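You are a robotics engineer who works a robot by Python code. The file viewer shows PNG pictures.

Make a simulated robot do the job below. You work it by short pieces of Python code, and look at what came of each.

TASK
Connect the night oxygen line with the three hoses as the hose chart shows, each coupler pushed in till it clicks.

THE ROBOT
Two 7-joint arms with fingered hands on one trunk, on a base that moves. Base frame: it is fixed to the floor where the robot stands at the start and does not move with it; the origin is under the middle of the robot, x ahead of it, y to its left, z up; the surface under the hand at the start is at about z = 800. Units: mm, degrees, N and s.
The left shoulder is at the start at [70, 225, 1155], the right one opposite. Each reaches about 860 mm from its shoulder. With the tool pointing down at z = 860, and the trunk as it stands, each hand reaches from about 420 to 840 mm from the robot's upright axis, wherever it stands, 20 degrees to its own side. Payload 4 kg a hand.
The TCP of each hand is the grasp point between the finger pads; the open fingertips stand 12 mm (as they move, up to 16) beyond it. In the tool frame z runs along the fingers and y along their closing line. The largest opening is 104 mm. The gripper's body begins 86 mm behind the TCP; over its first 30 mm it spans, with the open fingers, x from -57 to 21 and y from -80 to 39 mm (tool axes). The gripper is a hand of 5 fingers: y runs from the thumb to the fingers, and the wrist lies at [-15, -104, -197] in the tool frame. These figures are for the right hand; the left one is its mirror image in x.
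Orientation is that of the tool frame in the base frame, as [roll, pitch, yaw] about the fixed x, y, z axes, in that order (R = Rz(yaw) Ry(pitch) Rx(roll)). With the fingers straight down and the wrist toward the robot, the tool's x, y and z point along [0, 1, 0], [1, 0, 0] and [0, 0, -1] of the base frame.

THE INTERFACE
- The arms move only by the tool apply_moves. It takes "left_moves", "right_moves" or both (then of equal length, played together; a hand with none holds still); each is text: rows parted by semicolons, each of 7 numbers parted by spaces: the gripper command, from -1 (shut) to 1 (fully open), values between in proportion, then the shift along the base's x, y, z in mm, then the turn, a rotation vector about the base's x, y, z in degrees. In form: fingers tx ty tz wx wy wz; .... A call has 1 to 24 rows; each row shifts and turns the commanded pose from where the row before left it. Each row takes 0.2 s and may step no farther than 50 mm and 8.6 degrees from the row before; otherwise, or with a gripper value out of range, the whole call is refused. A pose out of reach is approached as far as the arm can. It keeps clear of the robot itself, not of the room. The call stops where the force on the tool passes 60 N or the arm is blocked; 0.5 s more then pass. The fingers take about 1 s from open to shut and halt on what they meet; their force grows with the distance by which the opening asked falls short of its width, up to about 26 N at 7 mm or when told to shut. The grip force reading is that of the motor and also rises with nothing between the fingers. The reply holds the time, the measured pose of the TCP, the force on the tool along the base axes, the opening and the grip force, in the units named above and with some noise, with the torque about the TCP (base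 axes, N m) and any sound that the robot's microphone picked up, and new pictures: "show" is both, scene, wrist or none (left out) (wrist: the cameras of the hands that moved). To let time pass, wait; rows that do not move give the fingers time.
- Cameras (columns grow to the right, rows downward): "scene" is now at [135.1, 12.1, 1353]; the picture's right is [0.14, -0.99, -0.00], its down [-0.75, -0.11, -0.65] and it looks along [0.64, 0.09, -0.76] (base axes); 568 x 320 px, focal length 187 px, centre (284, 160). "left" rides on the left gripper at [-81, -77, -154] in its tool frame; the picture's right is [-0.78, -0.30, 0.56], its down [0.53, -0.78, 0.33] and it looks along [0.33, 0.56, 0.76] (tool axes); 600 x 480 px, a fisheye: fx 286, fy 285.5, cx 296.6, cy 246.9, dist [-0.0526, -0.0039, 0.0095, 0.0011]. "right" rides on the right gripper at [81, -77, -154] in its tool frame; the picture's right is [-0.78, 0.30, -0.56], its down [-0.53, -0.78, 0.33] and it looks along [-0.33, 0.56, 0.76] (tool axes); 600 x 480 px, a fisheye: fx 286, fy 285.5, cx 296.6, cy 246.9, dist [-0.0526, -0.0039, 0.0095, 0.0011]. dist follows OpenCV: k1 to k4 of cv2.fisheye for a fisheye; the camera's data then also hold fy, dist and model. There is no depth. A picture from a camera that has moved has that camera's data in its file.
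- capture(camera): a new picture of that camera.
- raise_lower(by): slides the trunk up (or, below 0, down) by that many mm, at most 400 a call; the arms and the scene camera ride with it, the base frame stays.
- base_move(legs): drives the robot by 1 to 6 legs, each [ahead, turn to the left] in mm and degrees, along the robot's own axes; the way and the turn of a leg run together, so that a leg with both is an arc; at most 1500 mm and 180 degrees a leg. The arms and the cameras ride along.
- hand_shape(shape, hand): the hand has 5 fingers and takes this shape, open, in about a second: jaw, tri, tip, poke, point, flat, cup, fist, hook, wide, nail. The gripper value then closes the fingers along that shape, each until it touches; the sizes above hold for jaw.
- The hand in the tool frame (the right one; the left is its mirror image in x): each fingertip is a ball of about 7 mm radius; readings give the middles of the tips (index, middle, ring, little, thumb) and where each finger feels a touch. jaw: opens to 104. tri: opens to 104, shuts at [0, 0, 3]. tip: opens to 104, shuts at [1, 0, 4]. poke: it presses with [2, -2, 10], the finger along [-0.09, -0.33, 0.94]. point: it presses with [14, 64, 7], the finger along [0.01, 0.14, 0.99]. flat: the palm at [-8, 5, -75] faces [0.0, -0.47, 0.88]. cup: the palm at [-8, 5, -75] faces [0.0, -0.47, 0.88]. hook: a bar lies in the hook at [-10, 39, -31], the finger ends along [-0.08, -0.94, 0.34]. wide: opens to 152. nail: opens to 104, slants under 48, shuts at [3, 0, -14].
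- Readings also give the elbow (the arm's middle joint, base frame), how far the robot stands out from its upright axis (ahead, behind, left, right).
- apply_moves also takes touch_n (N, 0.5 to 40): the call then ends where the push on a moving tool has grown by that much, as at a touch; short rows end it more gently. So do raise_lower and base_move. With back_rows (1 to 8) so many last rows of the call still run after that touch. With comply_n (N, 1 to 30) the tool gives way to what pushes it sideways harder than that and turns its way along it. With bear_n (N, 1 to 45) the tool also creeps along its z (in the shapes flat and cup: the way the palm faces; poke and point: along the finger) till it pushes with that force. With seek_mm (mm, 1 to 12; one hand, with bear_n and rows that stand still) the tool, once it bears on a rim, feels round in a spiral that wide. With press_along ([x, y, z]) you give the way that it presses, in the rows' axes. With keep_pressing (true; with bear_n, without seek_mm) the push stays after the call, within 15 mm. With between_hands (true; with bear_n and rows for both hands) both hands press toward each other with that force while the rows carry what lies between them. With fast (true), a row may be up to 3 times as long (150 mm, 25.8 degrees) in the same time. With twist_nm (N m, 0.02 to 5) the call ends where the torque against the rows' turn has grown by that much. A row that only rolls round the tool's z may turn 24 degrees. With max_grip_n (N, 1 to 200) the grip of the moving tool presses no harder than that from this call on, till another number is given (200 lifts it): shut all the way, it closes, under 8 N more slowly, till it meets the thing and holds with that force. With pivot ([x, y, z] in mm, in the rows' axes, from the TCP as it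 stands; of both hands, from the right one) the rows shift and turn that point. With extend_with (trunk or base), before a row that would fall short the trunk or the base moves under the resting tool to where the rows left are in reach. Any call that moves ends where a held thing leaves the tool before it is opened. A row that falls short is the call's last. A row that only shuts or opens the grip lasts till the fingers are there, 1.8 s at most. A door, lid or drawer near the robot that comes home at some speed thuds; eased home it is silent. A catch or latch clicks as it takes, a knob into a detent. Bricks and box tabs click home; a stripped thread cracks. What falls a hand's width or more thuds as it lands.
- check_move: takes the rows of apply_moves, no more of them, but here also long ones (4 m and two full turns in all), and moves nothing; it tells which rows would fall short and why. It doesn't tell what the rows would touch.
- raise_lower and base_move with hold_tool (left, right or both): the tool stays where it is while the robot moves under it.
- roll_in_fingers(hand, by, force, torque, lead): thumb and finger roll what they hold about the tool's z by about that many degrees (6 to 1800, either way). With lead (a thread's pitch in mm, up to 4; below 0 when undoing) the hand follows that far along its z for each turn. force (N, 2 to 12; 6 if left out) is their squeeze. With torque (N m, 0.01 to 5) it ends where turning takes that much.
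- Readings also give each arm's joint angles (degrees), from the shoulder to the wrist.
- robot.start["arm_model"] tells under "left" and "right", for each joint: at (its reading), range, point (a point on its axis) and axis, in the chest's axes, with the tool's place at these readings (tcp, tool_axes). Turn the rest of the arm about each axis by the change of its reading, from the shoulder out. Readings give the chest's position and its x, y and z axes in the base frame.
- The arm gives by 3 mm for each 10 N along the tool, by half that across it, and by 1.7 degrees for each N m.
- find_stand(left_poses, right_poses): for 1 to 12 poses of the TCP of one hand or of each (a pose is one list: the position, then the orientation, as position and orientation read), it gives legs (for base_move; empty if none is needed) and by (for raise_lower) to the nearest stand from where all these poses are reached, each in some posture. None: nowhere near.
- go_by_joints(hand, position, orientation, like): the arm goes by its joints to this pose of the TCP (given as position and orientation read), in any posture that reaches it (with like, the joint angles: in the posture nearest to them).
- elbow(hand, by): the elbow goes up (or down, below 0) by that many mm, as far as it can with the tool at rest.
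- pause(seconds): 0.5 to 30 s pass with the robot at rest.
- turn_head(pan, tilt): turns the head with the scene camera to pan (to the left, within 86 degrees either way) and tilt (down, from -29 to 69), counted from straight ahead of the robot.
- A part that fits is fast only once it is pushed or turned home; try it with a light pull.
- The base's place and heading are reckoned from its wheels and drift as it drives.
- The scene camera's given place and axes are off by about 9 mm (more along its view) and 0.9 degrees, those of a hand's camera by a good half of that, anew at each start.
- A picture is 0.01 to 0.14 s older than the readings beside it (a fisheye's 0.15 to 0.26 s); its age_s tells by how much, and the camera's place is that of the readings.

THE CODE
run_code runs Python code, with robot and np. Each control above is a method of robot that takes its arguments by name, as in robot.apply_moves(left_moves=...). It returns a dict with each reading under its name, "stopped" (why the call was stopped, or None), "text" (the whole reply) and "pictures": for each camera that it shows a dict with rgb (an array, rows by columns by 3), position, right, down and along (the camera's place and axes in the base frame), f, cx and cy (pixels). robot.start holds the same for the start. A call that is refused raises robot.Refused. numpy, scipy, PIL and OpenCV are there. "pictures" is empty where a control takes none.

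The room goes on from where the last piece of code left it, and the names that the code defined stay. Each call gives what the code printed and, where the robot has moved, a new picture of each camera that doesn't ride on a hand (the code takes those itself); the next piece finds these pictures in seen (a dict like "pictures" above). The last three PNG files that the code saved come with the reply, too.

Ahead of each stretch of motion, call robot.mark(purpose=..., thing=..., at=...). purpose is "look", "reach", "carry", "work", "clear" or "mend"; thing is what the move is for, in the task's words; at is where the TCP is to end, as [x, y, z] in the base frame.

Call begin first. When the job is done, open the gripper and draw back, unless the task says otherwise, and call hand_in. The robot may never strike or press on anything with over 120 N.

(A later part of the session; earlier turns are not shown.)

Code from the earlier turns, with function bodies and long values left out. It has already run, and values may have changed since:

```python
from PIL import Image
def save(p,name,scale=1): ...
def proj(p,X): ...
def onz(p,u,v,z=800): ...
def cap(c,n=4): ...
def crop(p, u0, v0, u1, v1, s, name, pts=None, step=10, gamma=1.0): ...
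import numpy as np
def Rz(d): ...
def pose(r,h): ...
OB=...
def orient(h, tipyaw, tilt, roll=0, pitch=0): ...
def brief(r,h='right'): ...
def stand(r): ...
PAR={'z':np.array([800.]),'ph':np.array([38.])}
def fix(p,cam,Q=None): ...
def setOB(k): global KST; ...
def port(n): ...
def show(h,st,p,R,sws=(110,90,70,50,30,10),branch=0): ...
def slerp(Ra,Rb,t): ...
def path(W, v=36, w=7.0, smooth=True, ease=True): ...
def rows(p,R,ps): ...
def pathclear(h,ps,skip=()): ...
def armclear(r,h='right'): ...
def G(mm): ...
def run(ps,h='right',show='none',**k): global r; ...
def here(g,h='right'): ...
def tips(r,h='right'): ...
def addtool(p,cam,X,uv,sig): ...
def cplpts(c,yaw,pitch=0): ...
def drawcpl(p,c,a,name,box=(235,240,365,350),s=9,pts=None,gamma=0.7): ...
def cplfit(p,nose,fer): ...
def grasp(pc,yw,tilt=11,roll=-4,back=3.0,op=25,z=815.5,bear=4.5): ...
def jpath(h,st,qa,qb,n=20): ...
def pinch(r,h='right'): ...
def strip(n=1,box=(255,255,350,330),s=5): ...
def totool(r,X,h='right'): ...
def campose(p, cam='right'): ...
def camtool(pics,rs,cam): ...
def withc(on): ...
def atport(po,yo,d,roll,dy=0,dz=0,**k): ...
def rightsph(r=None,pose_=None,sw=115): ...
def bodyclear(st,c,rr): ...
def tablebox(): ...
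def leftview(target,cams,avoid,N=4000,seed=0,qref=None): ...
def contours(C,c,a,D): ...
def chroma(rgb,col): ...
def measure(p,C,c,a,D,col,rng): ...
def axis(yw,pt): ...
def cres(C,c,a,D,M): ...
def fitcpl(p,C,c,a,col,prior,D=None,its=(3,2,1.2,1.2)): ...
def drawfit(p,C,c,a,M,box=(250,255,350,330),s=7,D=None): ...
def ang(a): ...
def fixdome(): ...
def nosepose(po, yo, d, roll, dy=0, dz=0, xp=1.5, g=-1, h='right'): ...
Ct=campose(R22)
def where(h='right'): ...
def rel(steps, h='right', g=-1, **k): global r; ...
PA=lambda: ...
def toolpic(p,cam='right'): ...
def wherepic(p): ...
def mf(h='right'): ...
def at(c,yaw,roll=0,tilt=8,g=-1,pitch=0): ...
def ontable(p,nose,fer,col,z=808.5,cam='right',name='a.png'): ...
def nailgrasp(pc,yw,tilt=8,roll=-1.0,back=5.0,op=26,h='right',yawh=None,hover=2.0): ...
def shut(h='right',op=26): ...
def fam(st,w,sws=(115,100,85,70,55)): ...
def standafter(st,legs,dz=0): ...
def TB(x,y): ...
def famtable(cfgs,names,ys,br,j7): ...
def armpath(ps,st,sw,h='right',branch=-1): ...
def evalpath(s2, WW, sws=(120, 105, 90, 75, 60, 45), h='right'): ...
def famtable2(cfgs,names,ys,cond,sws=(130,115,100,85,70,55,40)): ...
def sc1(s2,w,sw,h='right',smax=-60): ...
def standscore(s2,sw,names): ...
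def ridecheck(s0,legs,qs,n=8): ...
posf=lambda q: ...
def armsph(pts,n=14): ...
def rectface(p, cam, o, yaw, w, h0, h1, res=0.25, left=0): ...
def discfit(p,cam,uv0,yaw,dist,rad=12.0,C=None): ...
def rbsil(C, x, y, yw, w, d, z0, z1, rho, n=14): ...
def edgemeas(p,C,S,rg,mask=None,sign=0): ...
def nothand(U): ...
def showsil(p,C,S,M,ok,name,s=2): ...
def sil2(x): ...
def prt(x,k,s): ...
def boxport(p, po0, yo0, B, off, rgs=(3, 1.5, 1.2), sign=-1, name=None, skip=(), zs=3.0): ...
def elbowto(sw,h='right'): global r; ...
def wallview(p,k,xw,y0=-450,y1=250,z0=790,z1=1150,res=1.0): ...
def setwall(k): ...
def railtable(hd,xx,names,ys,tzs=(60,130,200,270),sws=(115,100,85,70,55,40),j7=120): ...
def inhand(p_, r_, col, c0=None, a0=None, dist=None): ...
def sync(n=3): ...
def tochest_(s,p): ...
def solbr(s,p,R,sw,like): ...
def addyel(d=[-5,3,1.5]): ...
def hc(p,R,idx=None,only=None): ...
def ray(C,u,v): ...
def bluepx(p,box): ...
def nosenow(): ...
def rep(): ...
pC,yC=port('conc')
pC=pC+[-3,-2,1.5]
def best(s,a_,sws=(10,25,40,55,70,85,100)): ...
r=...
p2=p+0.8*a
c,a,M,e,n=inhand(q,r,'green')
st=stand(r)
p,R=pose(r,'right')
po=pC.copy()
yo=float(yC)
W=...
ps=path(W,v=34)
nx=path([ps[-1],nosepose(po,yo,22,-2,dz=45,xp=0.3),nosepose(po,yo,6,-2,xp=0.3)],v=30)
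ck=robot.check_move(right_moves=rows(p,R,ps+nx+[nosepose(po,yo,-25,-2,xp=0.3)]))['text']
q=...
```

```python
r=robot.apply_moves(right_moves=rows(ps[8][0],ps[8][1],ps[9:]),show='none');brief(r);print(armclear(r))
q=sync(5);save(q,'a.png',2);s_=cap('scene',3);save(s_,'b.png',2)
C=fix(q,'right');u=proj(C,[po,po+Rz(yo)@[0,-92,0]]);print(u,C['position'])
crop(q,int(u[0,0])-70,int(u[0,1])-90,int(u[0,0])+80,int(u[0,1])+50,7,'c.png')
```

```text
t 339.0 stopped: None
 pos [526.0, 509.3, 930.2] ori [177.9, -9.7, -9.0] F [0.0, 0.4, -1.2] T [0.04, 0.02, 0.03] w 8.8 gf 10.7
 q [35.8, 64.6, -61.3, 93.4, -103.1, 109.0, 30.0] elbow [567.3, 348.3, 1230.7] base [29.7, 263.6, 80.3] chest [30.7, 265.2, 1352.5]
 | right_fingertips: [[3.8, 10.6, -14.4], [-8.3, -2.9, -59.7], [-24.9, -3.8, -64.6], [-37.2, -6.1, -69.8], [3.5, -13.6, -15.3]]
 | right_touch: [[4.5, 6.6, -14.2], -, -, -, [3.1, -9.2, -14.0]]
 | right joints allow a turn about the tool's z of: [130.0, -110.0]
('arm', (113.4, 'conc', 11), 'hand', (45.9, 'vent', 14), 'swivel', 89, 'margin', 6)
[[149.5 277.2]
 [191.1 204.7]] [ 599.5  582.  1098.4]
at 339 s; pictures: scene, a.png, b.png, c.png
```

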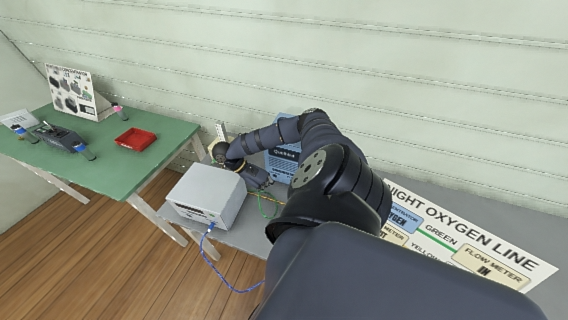

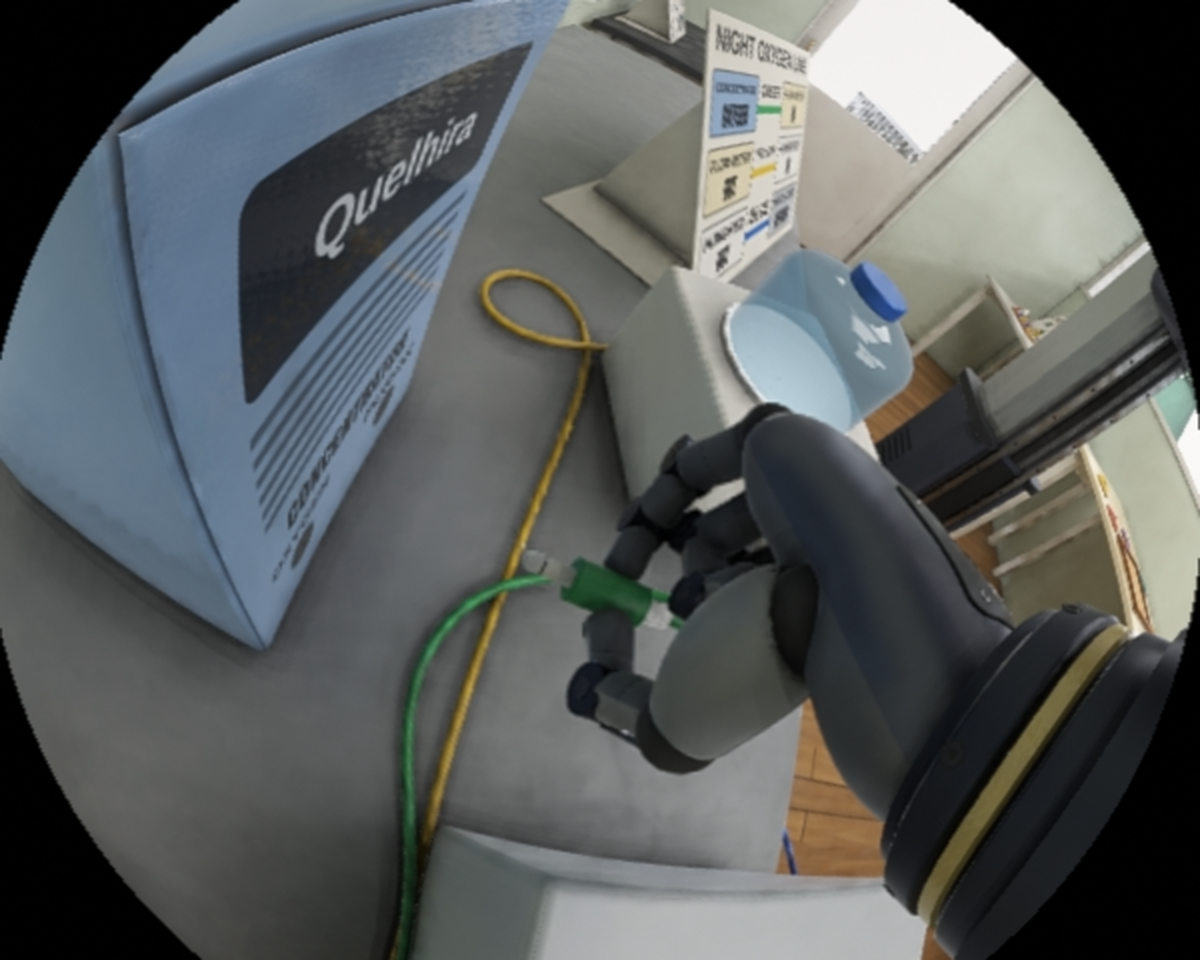

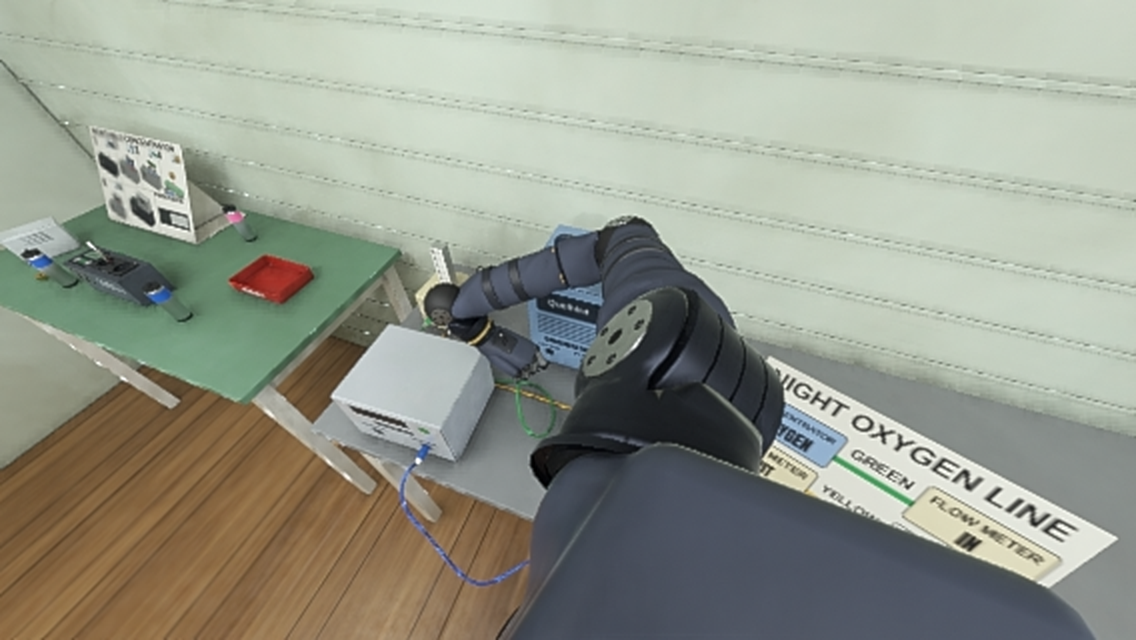

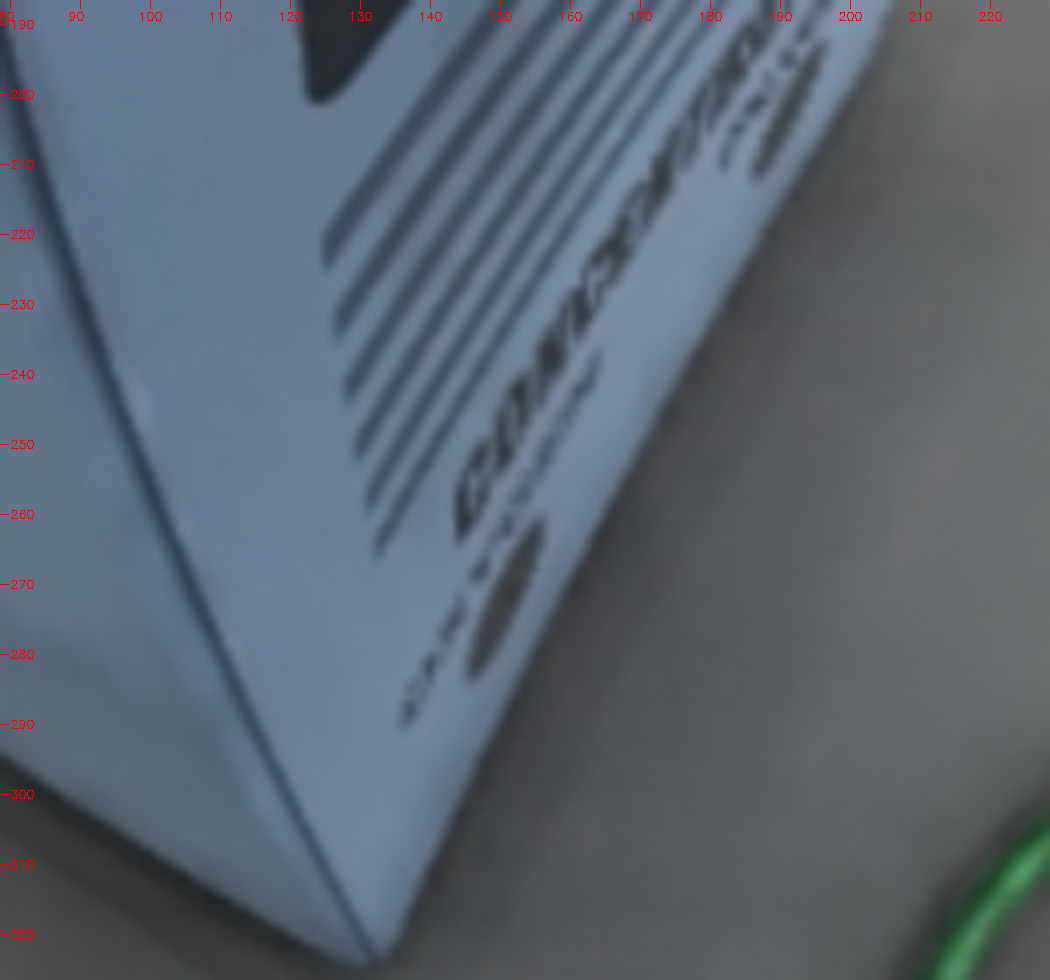

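```python
d1=discfit(q,'right',(151,272.3),yo,268);print(d1)
d2=discfit(q,'right',(191,202.5),yo,310);print(d2)
for z in (845.5,846.4): 
    A_=onz(C,151,272.3,z);B_=onz(C,191,202.5,z);print(z,A_,B_,np.linalg.norm(A_-B_),np.degrees(np.arctan2(-(A_-B_)[0],(A_-B_)[1])))
c,a,M,e,n=inhand(q,r,'green',c0=c,a0=a);print(c,ang(a),e,n,'NOSE',c+28.9*a)
Image.fromarray(drawfit(q,Ct,c,a,M,box=(240,250,350,335))).save('a.png')
qC1=q;print(PAR['conc'],PAR['conc_p'])
```

```text
(array([150.8, 272.2]), array([642.2, 492.3, 841.2]), 0.09978900214360789)
(array([191.2, 202.5]), array([631.9, 401.6, 841.2]), 0.19638111644180664)
845.5 [641.3 493.9 845.5] [631.6 404.7 845.5] 89.66520038081876 -6.211351828870303
846.4 [641.1 494.2 846.4] [631.4 405.4 846.4] 89.34604784284852 -6.211351828870323
[  7.2  -0.8 -12.6] [-4.1  9.9] 0.27901783697506133 68 NOSE [35.6 -2.8 -7.6]
[633.8 340.4  -8.1 184.5 195.6 262.2] [138.7  48.8]
at 339 s; pictures: a.png
```

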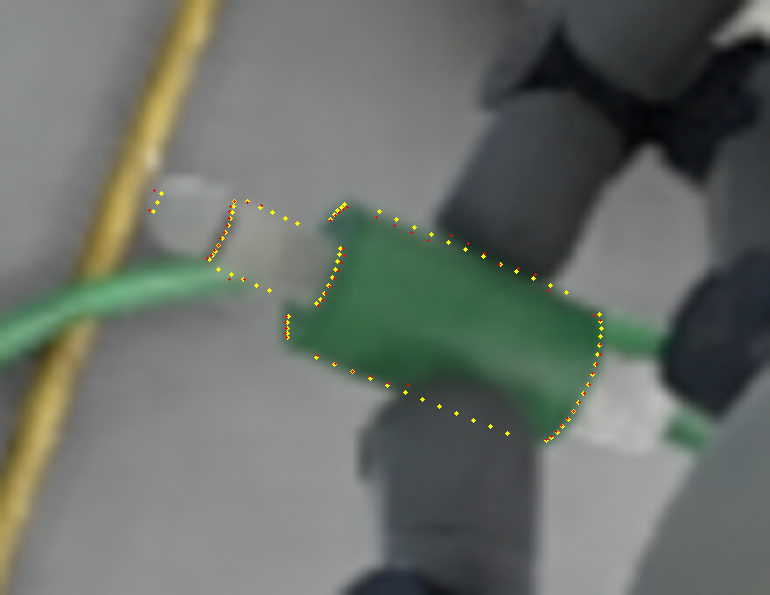

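```python
po=onz(C,*d1[0],845.7);yo=-6.4;print(po)
CO=dict(w=184.5,d=195.6,top=221.,bot=-42.4,rho=7.1)
vC=boxport(q,po,yo,CO,45,rgs=(5,3,1.5,1.2),name='a.png',zs=0.05);bias=po-vC[:3];print('bias',Rz(-yo)@bias)
```

```text
[641.5 493.9 845.7]
port by outline [641.7 497.7 845.7  -7. ] sd [0.1 0.2 0.1 0.1] med 0.37 41
bias [ 0.2 -3.7 -0. ]
at 339 s; pictures: a.png
```

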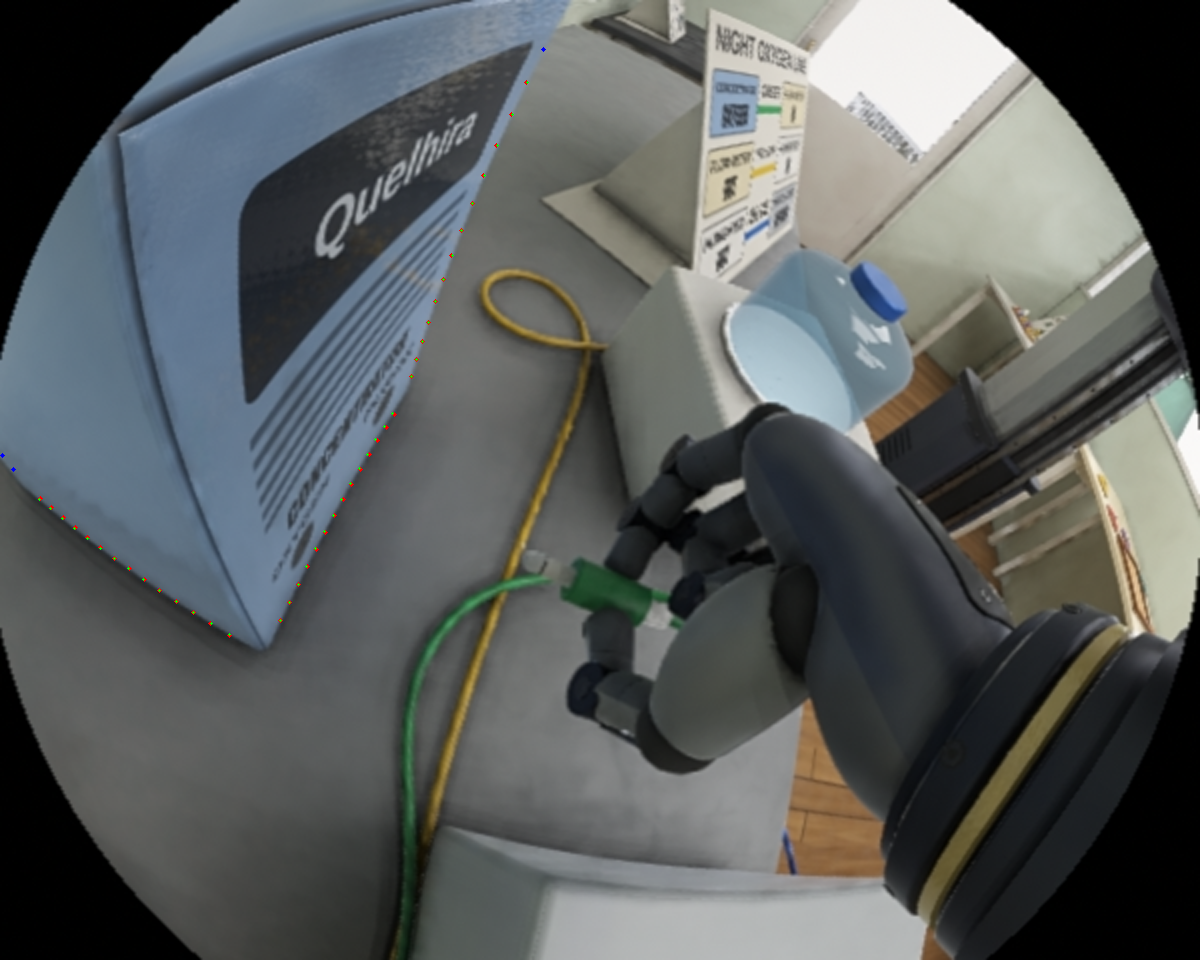

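```python
CO['w']=191.5;CO['d']=200.
vC=boxport(q,po,yo,CO,45,rgs=(3,1.5,1.2),zs=0.05);bias=po-vC[:3];print('bias',Rz(-yo)@bias)
yo=-6.7
o_,Ro,h_=OB['conc'];OB['conc']=(np.r_[(po+Rz(yo)@[100,-45,0])[:2],o_[2]],Rz(yo),np.array([100,95.7,h_[2]+1]))
NOSE=np.array([35.6,-2.6,-7.8]);AX=axis(np.radians(-3.3),np.radians(9.5))
ps=path([here(-1),nosepose(po,yo,28,-3,dz=45,xp=0.3),nosepose(po,yo,8,-3,xp=0.3)],v=24)
print([hc(x[0],x[1],idx=range(19)) for x in ps],hc(*nosepose(po,yo,-19,-3,xp=0.3)[:2],idx=range(19)))
p,R=pose(r,'right');ck=robot.check_move(right_moves=rows(p,R,ps+[nosepose(po,yo,-28,-3,xp=0.3)]))['text'];print(ck)
if 'every row' in ck:
    run(ps,max_grip_n=9);brief(r);print(armclear(r))
    q=sync(5);C=fix(q,'right');save(q,'c.png',2)
    v3=boxport(q,po,yo,CO,45,rgs=(4,2.5,1.5,1.2),name='a.png',zs=0.05)
    c,a,M,e,n=inhand(q,r,'green',c0=c,a0=a);print(c+28.9*a,ang(a),e,n)
    Image.fromarray(drawfit(q,Ct,c,a,M,box=(240,250,350,335))).save('b.png')
```

```text
port by outline [641.4 493.4 845.7  -6.5] sd [0.1 0.1 0.1 0.1] med 0.03 41
bias [ 0.   0.6 -0. ]
[{'conc': (44.0, 18), 'vent': (44.3, 14)}, {'conc': (28.4, 18), 'vent': (41.3, 13)}, {'conc': (18.5, 18), 'vent': (37.2, 2)}, {'conc': (14.3, 18), 'vent': (27.6, 2)}, {'conc': (13.5, 18), 'vent': (20.6, 2)}, {'conc': (13.5, 18), 'vent': (13.5, 1)}, {'conc': (13.5, 18), 'vent': (10.7, 1)}] {'conc': (3.2, 13), 'vent': (32.7, 1)}
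every row is in reach
right fingertips at the last pose, as now bent (base frame): [[636.0, 485.0, 847.0], [619.0, 503.0, 889.0], [602.0, 507.0, 892.0], [590.0, 512.0, 895.0], [639.0, 509.0, 847.0]]
t 340.8 stopped: None
 pos [599.8, 497.7, 831.4] ori [177.3, -9.6, -9.6] F [0.1, -0.4, 0.6] T [0.0, -0.02, 0.02] w 8.7 gf 9.0
 q [33.2, 57.0, -65.1, 66.4, -110.1, 97.0, 12.1] elbow [547.1, 362.1, 1195.6] base [29.7, 263.6, 80.3] chest [30.8, 265.4, 1352.5]
 | right_fingertips: [[2.8, 10.6, -13.8], [-8.3, -2.9, -59.7], [-24.9, -3.8, -64.6], [-37.2, -6.1, -69.8], [3.5, -13.6, -15.3]]
 | right_touch: [[3.5, 6.6, -13.9], -, -, -, [3.4, -9.1, -14.6]]
 | right joints allow a turn about the tool's z of: [150.0, -110.0]
('arm', (46.3, 'conc', 15), 'hand', (8.9, 'conc', 20), 'swivel', 83, 'margin', 18)
port by outline [642.1 495.  845.7  -6.4] sd [0.1 0.1 0.1 0.1] med 0.05 21
[36.1 -0.4 -8.9] [1.4 7.3] 0.16424792164695984 26
at 341 s; pictures: scene, c.png, a.png, b.png
```

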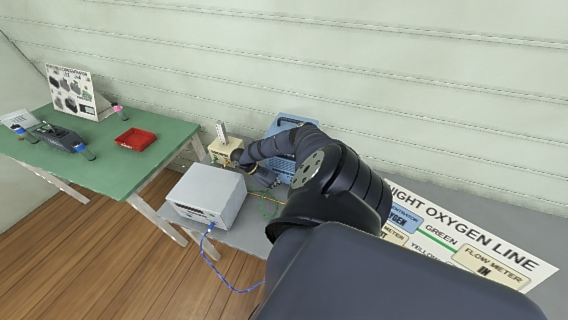

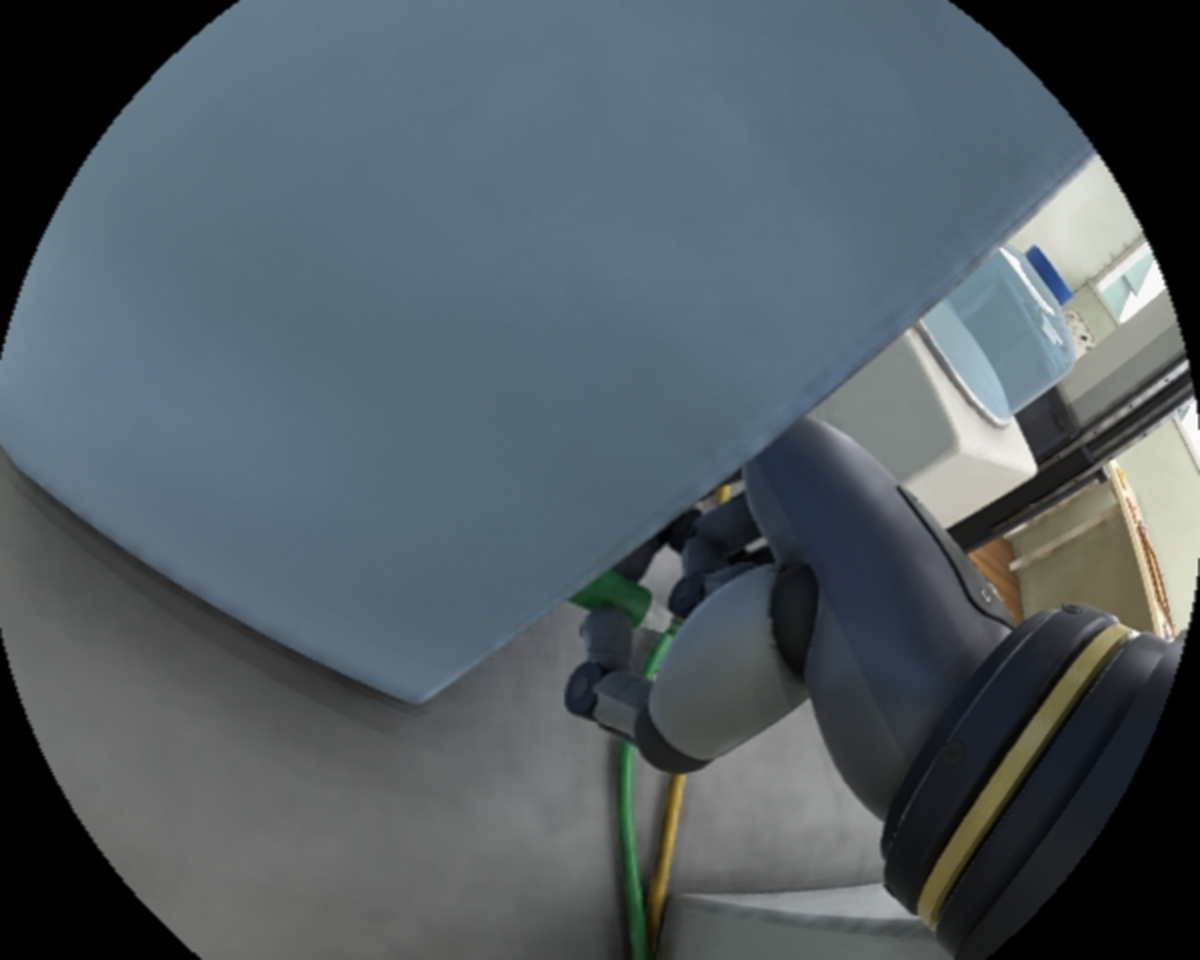

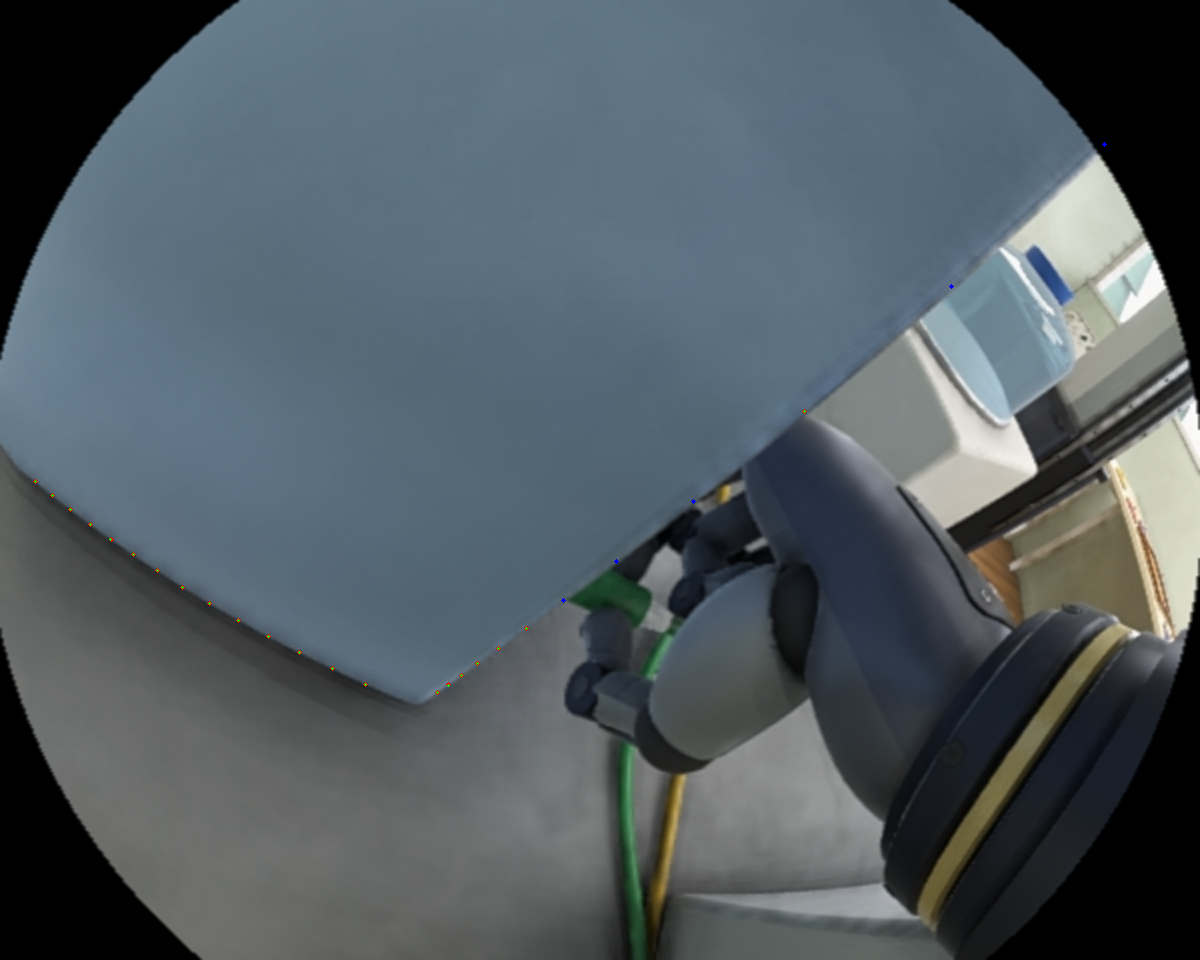

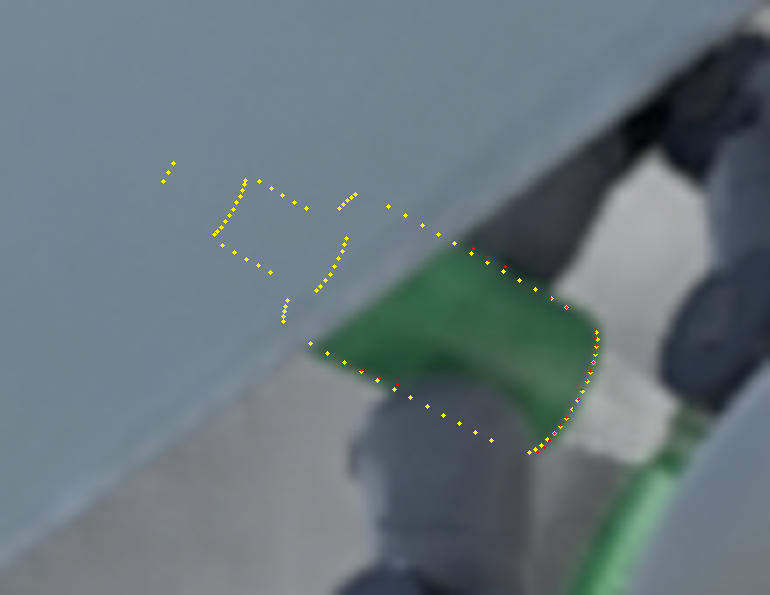

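```python
po=v3[:3]+bias;yo=-6.5;NOSE=np.array([35.9,-0.9,-8.5]);AX=axis(np.radians(-0.5),np.radians(8.6))
print(nosenow())
tg=nosepose(po,yo,3,-3,xp=0.3);print(hc(tg[0],tg[1],idx=range(19)),hc(*nosepose(po,yo,-19,-3,xp=0.3)[:2],idx=range(19)))
robot.mark(purpose='work',thing='push green coupler into CONCENTRATOR OXYGEN',at=nosepose(po,yo,-19,-3,xp=0.3)[0].tolist())
run([tg,tg]);sync();print(nosenow(),r['right_force'])
e_=nosenow()[0]
if abs(e_[1])<1.6 and abs(e_[2])<1.6:
    rel([(1.3,-e_[1]*0.7,-e_[2]*0.7)]+[(1.3,0,0)]*8,touch_n=2.4);print(r['stopped'],mf(),nosenow(),r['right_ft_torque']);q=sync();print(nosenow(),r['right_fingertips'][0]);crop(q,230,220,380,370,6,'a.png',gamma=0.8)
```

```text
(array([-8.3, -1.6, -0.3]), array([-3. ,  1.1]))
{'conc': (18.1, 18), 'vent': (13.8, 1)} {'conc': (4.1, 13), 'vent': (31.9, 1)}
(array([-3.3,  0.1,  0.7]), array([0. , 0.7])) [1.2, -0.3, -0.2]
stopped in row 7 (right hand): the force on the tool changed by as much as was asked; the commanded pose now lies on the row's line, as far along as the tool got [-1.6  0.3  0.4] (array([ 3.2, -0.3,  0.4]), array([0.1, 0.7])) [0.0, -0.04, 0.02]
(array([3. , 0.5, 1.6]), array([0. , 0.7])) [2.8, 10.6, -13.8]
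at 343 s; pictures: scene, a.png
```

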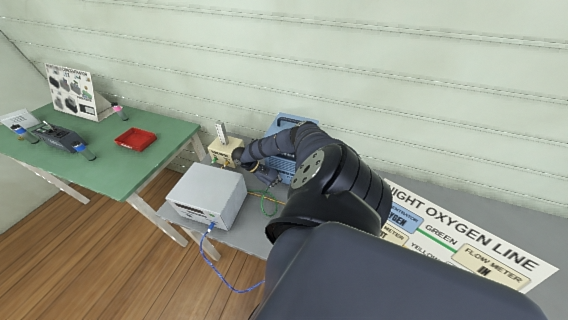

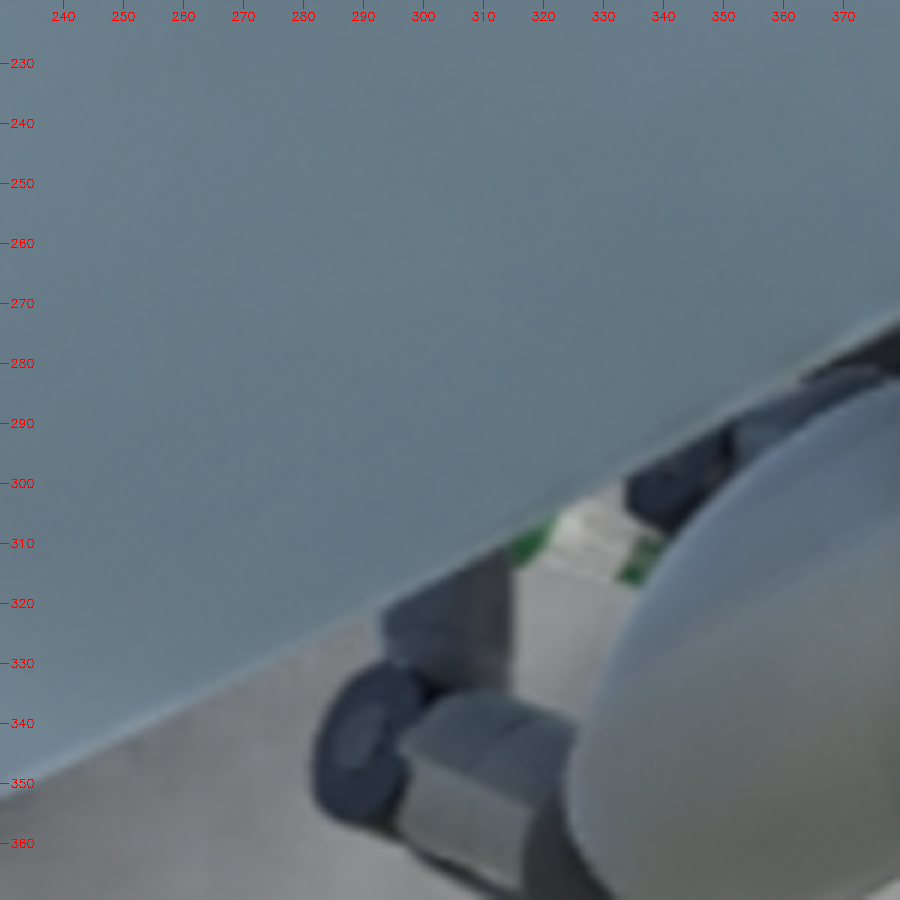

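```python
v4=boxport(q,po,yo,CO,45,rgs=(4,2.5,1.5,1.2),zs=0.05);print(Rz(-yo)@(v4[:3]+bias-po))
rel([(0,0,0)]*4,bear_n=8,press_along=PA(),comply_n=1.5,max_grip_n=11);h=rep();print(r['right_force'],r['right_ft_torque'])
q=cap('right',3);crop(q,230,220,380,370,6,'a.png',gamma=0.8);t_,R_=toolpic(q);print((Rz(-yo)@(t_+R_@NOSE-po)).round(1))
s_=cap('scene',5);crop(s_,230,150,310,225,12,'b.png',gamma=0.7)
```

```text
port by outline [639.8 495.1 845.7  -6.5] sd [0.1 0.1 0.1 0.1] med 0.01 20
[-2.3 -0.2  0. ]
None F [-2.9 -1.   0.4] (array([ 7.7, -0.7,  0.5]), array([-0.1,  0.3])) w 8.7 idx [2.8, 10.6, -13.8] th [2.9, -14.1, -15.3] ['right_touch: [[2.9, 6.0, -12.7], -, -, -, [2.8, -9.0, -14.1]]']
[-3.2, -0.7, -0.7] [0.03, -0.04, -0.04]
[7.9 0.5 0.9]
at 344 s; pictures: scene, a.png, b.png
```

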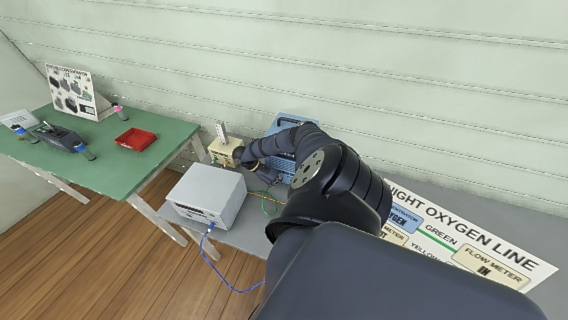

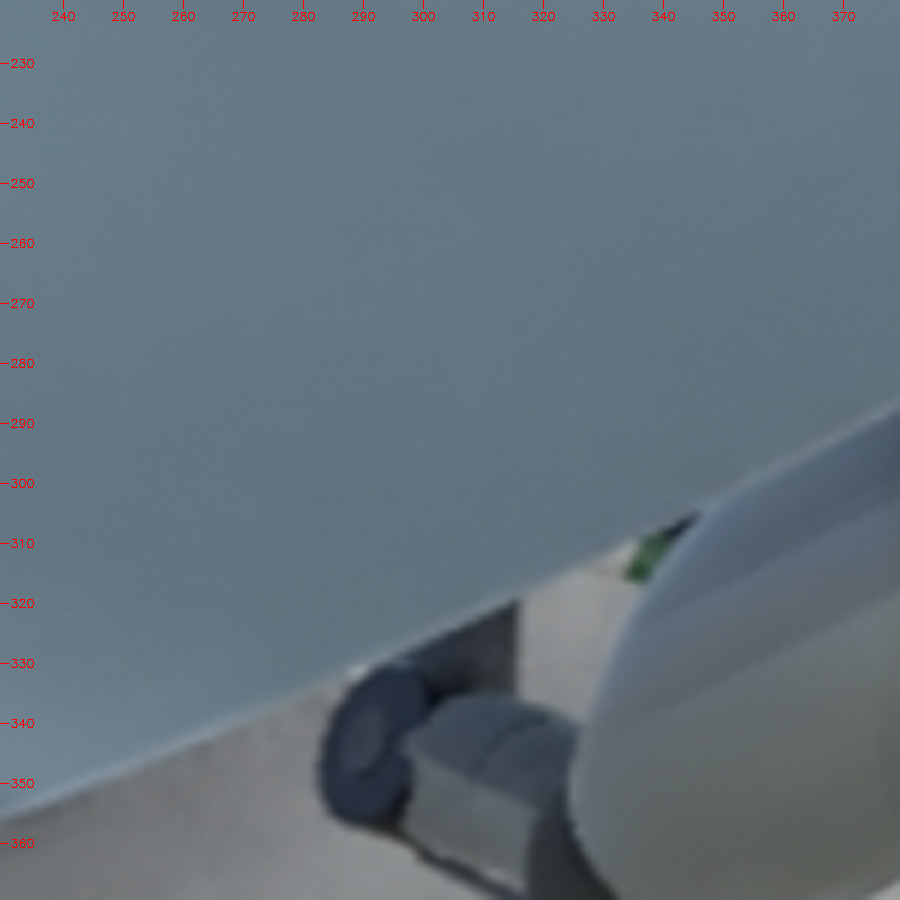

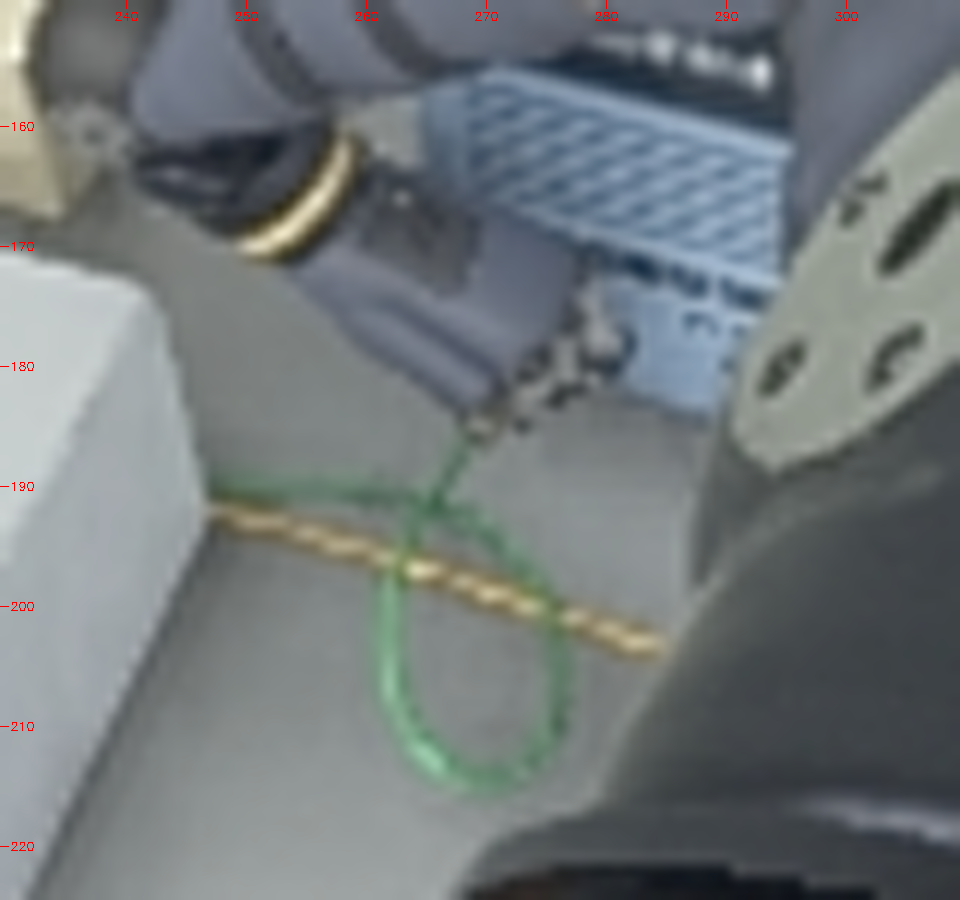

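```python
rel([(0,0,0)]*4,bear_n=15,press_along=PA(),comply_n=1.5,max_grip_n=12);h=rep();print(r['right_force'],r['right_ft_torque'])
if not h and r['right_fingertips'][0][0]<6.5 and not r['stopped'] and np.abs(r['right_ft_torque']).max()<0.45:
    rel([(0,0,0)]*4,bear_n=16.5,press_along=PA(),comply_n=1.5,max_grip_n=12.5);h=rep();print(r['right_force'],r['right_ft_torque'])
q=cap('right',3);save(q,'a.png',2)
```

```text
None F [-8.2 -2.1  0.5] (array([11.6, -1.4,  0.3]), array([0. , 0.2])) w 8.6 idx [3.7, 10.8, -14.2] th [1.8, -12.7, -15.2] ['right_touch: [[4.1, 5.8, -13.7], -, -, -, [1.8, -8.3, -13.8]]']
[-10.0, -0.4, -0.1] [0.01, -0.17, -0.02]
None F [-10.9  -1.8   0.2] (array([17.5, -0. ,  1.3]), array([0. , 0.2])) w 8.6 idx [3.7, 10.8, -14.2] th [1.4, -13.1, -14.8] ['right_touch: [[3.6, 5.2, -12.4], -, -, -, [1.4, -7.8, -14.0]]', 'heard: snap']
[-10.6, -0.9, -1.0] [0.03, -0.19, -0.02]
at 347 s; pictures: scene, a.png
```

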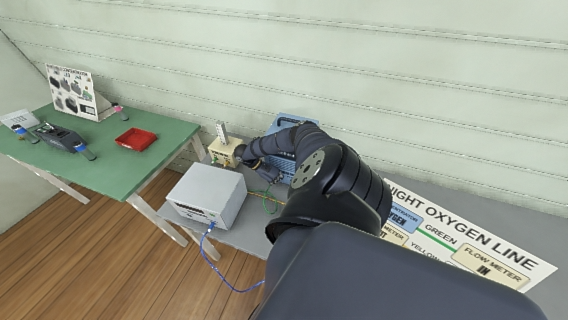

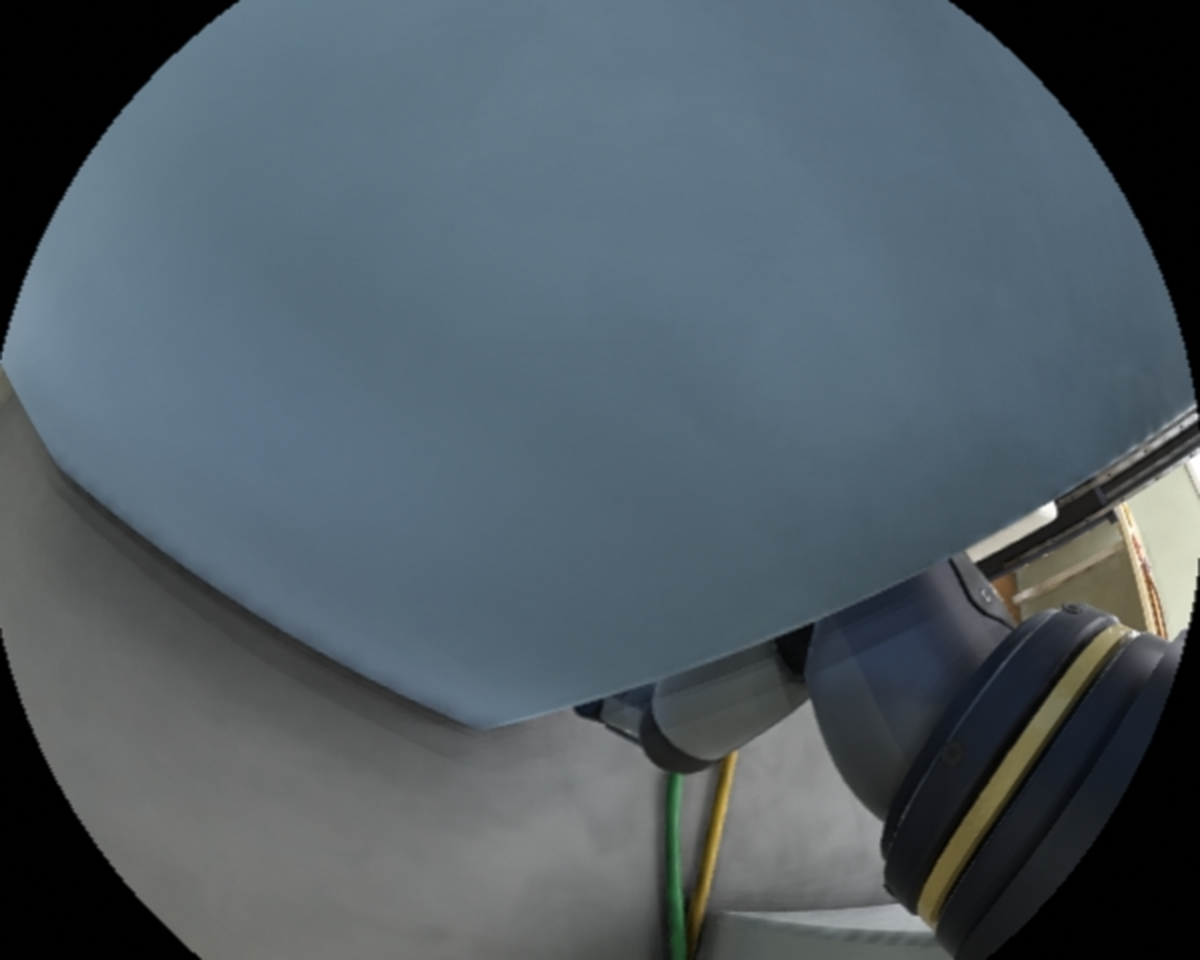

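```python
robot.mark(purpose='work',thing='light pull on the green coupler at CONCENTRATOR OXYGEN',at=(np.array(r['right_position'])-Rz(yo)@[4,0,0]).tolist())
rel([(-2.7,0,0)]*4+[(0,0,0)]*2);rep()
for k in range(3):
    f=mf()[0]
    if f>4.2: break
    d=min(3.5,max(1.2,(5.4-f)/1.3))
    rel([(-d,0,0)]+[(0,0,0)]*3);rep()
print(r['right_ft_torque'],armclear(r))
```

```text
None F [ 3.2  0.7 -0.2] (array([14.6, -1.1,  1.2]), array([-0.1,  0.4])) w 8.6 idx [3.8, 10.7, -13.6] th [2.7, -13.6, -13.9] ['right_touch: [[3.8, 5.9, -12.4], -, -, -, [2.4, -8.8, -13.5]]']
None F [ 5.2  0.4 -0.2] (array([14.5, -1.1,  0.9]), array([0. , 0.3])) w 8.7 idx [3.8, 10.7, -13.6] th [2.7, -13.6, -13.9] ['right_touch: [[4.4, 6.2, -13.5], -, -, -, [2.7, -8.2, -14.2]]']
[-0.01, 0.09, 0.01] ('arm', (31.6, 'conc', 16), 'hand', (-13.9, 'conc', 20), 'swivel', 81, 'margin', 19)
at 349 s; pictures: scene
```

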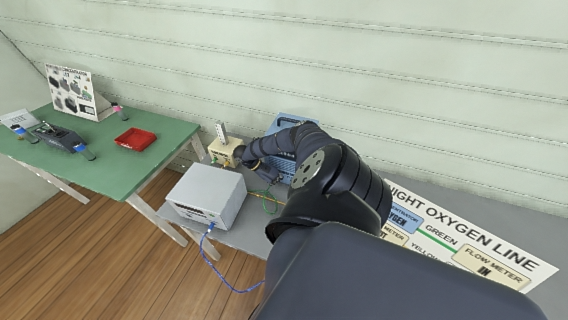

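```python
rel([(2.8,0,0)])
robot.mark(purpose='clear',thing='green coupler at CONCENTRATOR OXYGEN',at=[470,520,1040])
rel([(0,0,0)],g=G(28));withc(False);sync();p,R=pose(r,'right')
P0=lambda b,l,u:p+Rz(yo)@[-b,l,u]
W=[(p,R,G(28)),(P0(6,1,22),R,G(28)),(P0(32,2,62),R,G(34)),(P0(85,2,130),orient('right',-2,8,4),G(70)),(P0(160,5,215),orient('right',8,8,14),1.0)]
ps=path(W,v=30);print([hc(x[0],x[1]) for x in ps])
ck=robot.check_move(right_moves=rows(p,R,ps))['text'];print(ck)
if 'every row' in ck and pathclear('right',ps[1:])[0]>6:
    run(ps);brief(r);print(armclear(r))
    q=sync(5);save(q,'a.png',2);s_=cap('scene',5);save(s_,'b.png',2)
```

```text
[{'conc': (13.3, 13), 'vent': (31.2, 1)}, {'conc': (19.7, 18), 'vent': (33.7, 2)}, {'conc': (18.8, 18), 'vent': (42.5, 2)}, {'conc': (20.4, 18)}, {'conc': (36.9, 18)}, {}, {}, {}, {}, {}, {}]
every row is in reach
right fingertips at the last pose, as now bent (base frame): [[466.0, 494.0, 1055.0], [449.0, 509.0, 1093.0], [431.0, 508.0, 1099.0], [419.0, 507.0, 1104.0], [461.0, 536.0, 1067.0]]
t 353.5 stopped: None
 pos [462.7, 518.3, 1047.2] ori [-166.0, -8.0, 5.9] F [-0.6, -0.7, 0.2] T [-0.01, 0.04, 0.0] w 95.0 gf 0.0
 q [40.5, 76.3, -54.9, 126.6, -100.4, 109.2, 34.4] elbow [589.9, 313.4, 1291.0] base [29.7, 263.6, 80.3] chest [29.9, 265.1, 1354.2]
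 | right_fingertips: [[0.4, 54.5, 4.0], [-7.5, -3.5, -48.0], [-25.6, -7.4, -55.7], [-35.8, -7.9, -61.5], [0.0, -59.2, 1.7]]
 | right joints allow a turn about the tool's z of: [190.0, -60.0]
('arm', (176.7, 'handle', 5), 'hand', (121.0, 'dome3', 12), 'swivel', 92, 'margin', 6)
at 360 s; pictures: scene, a.png, b.png
```

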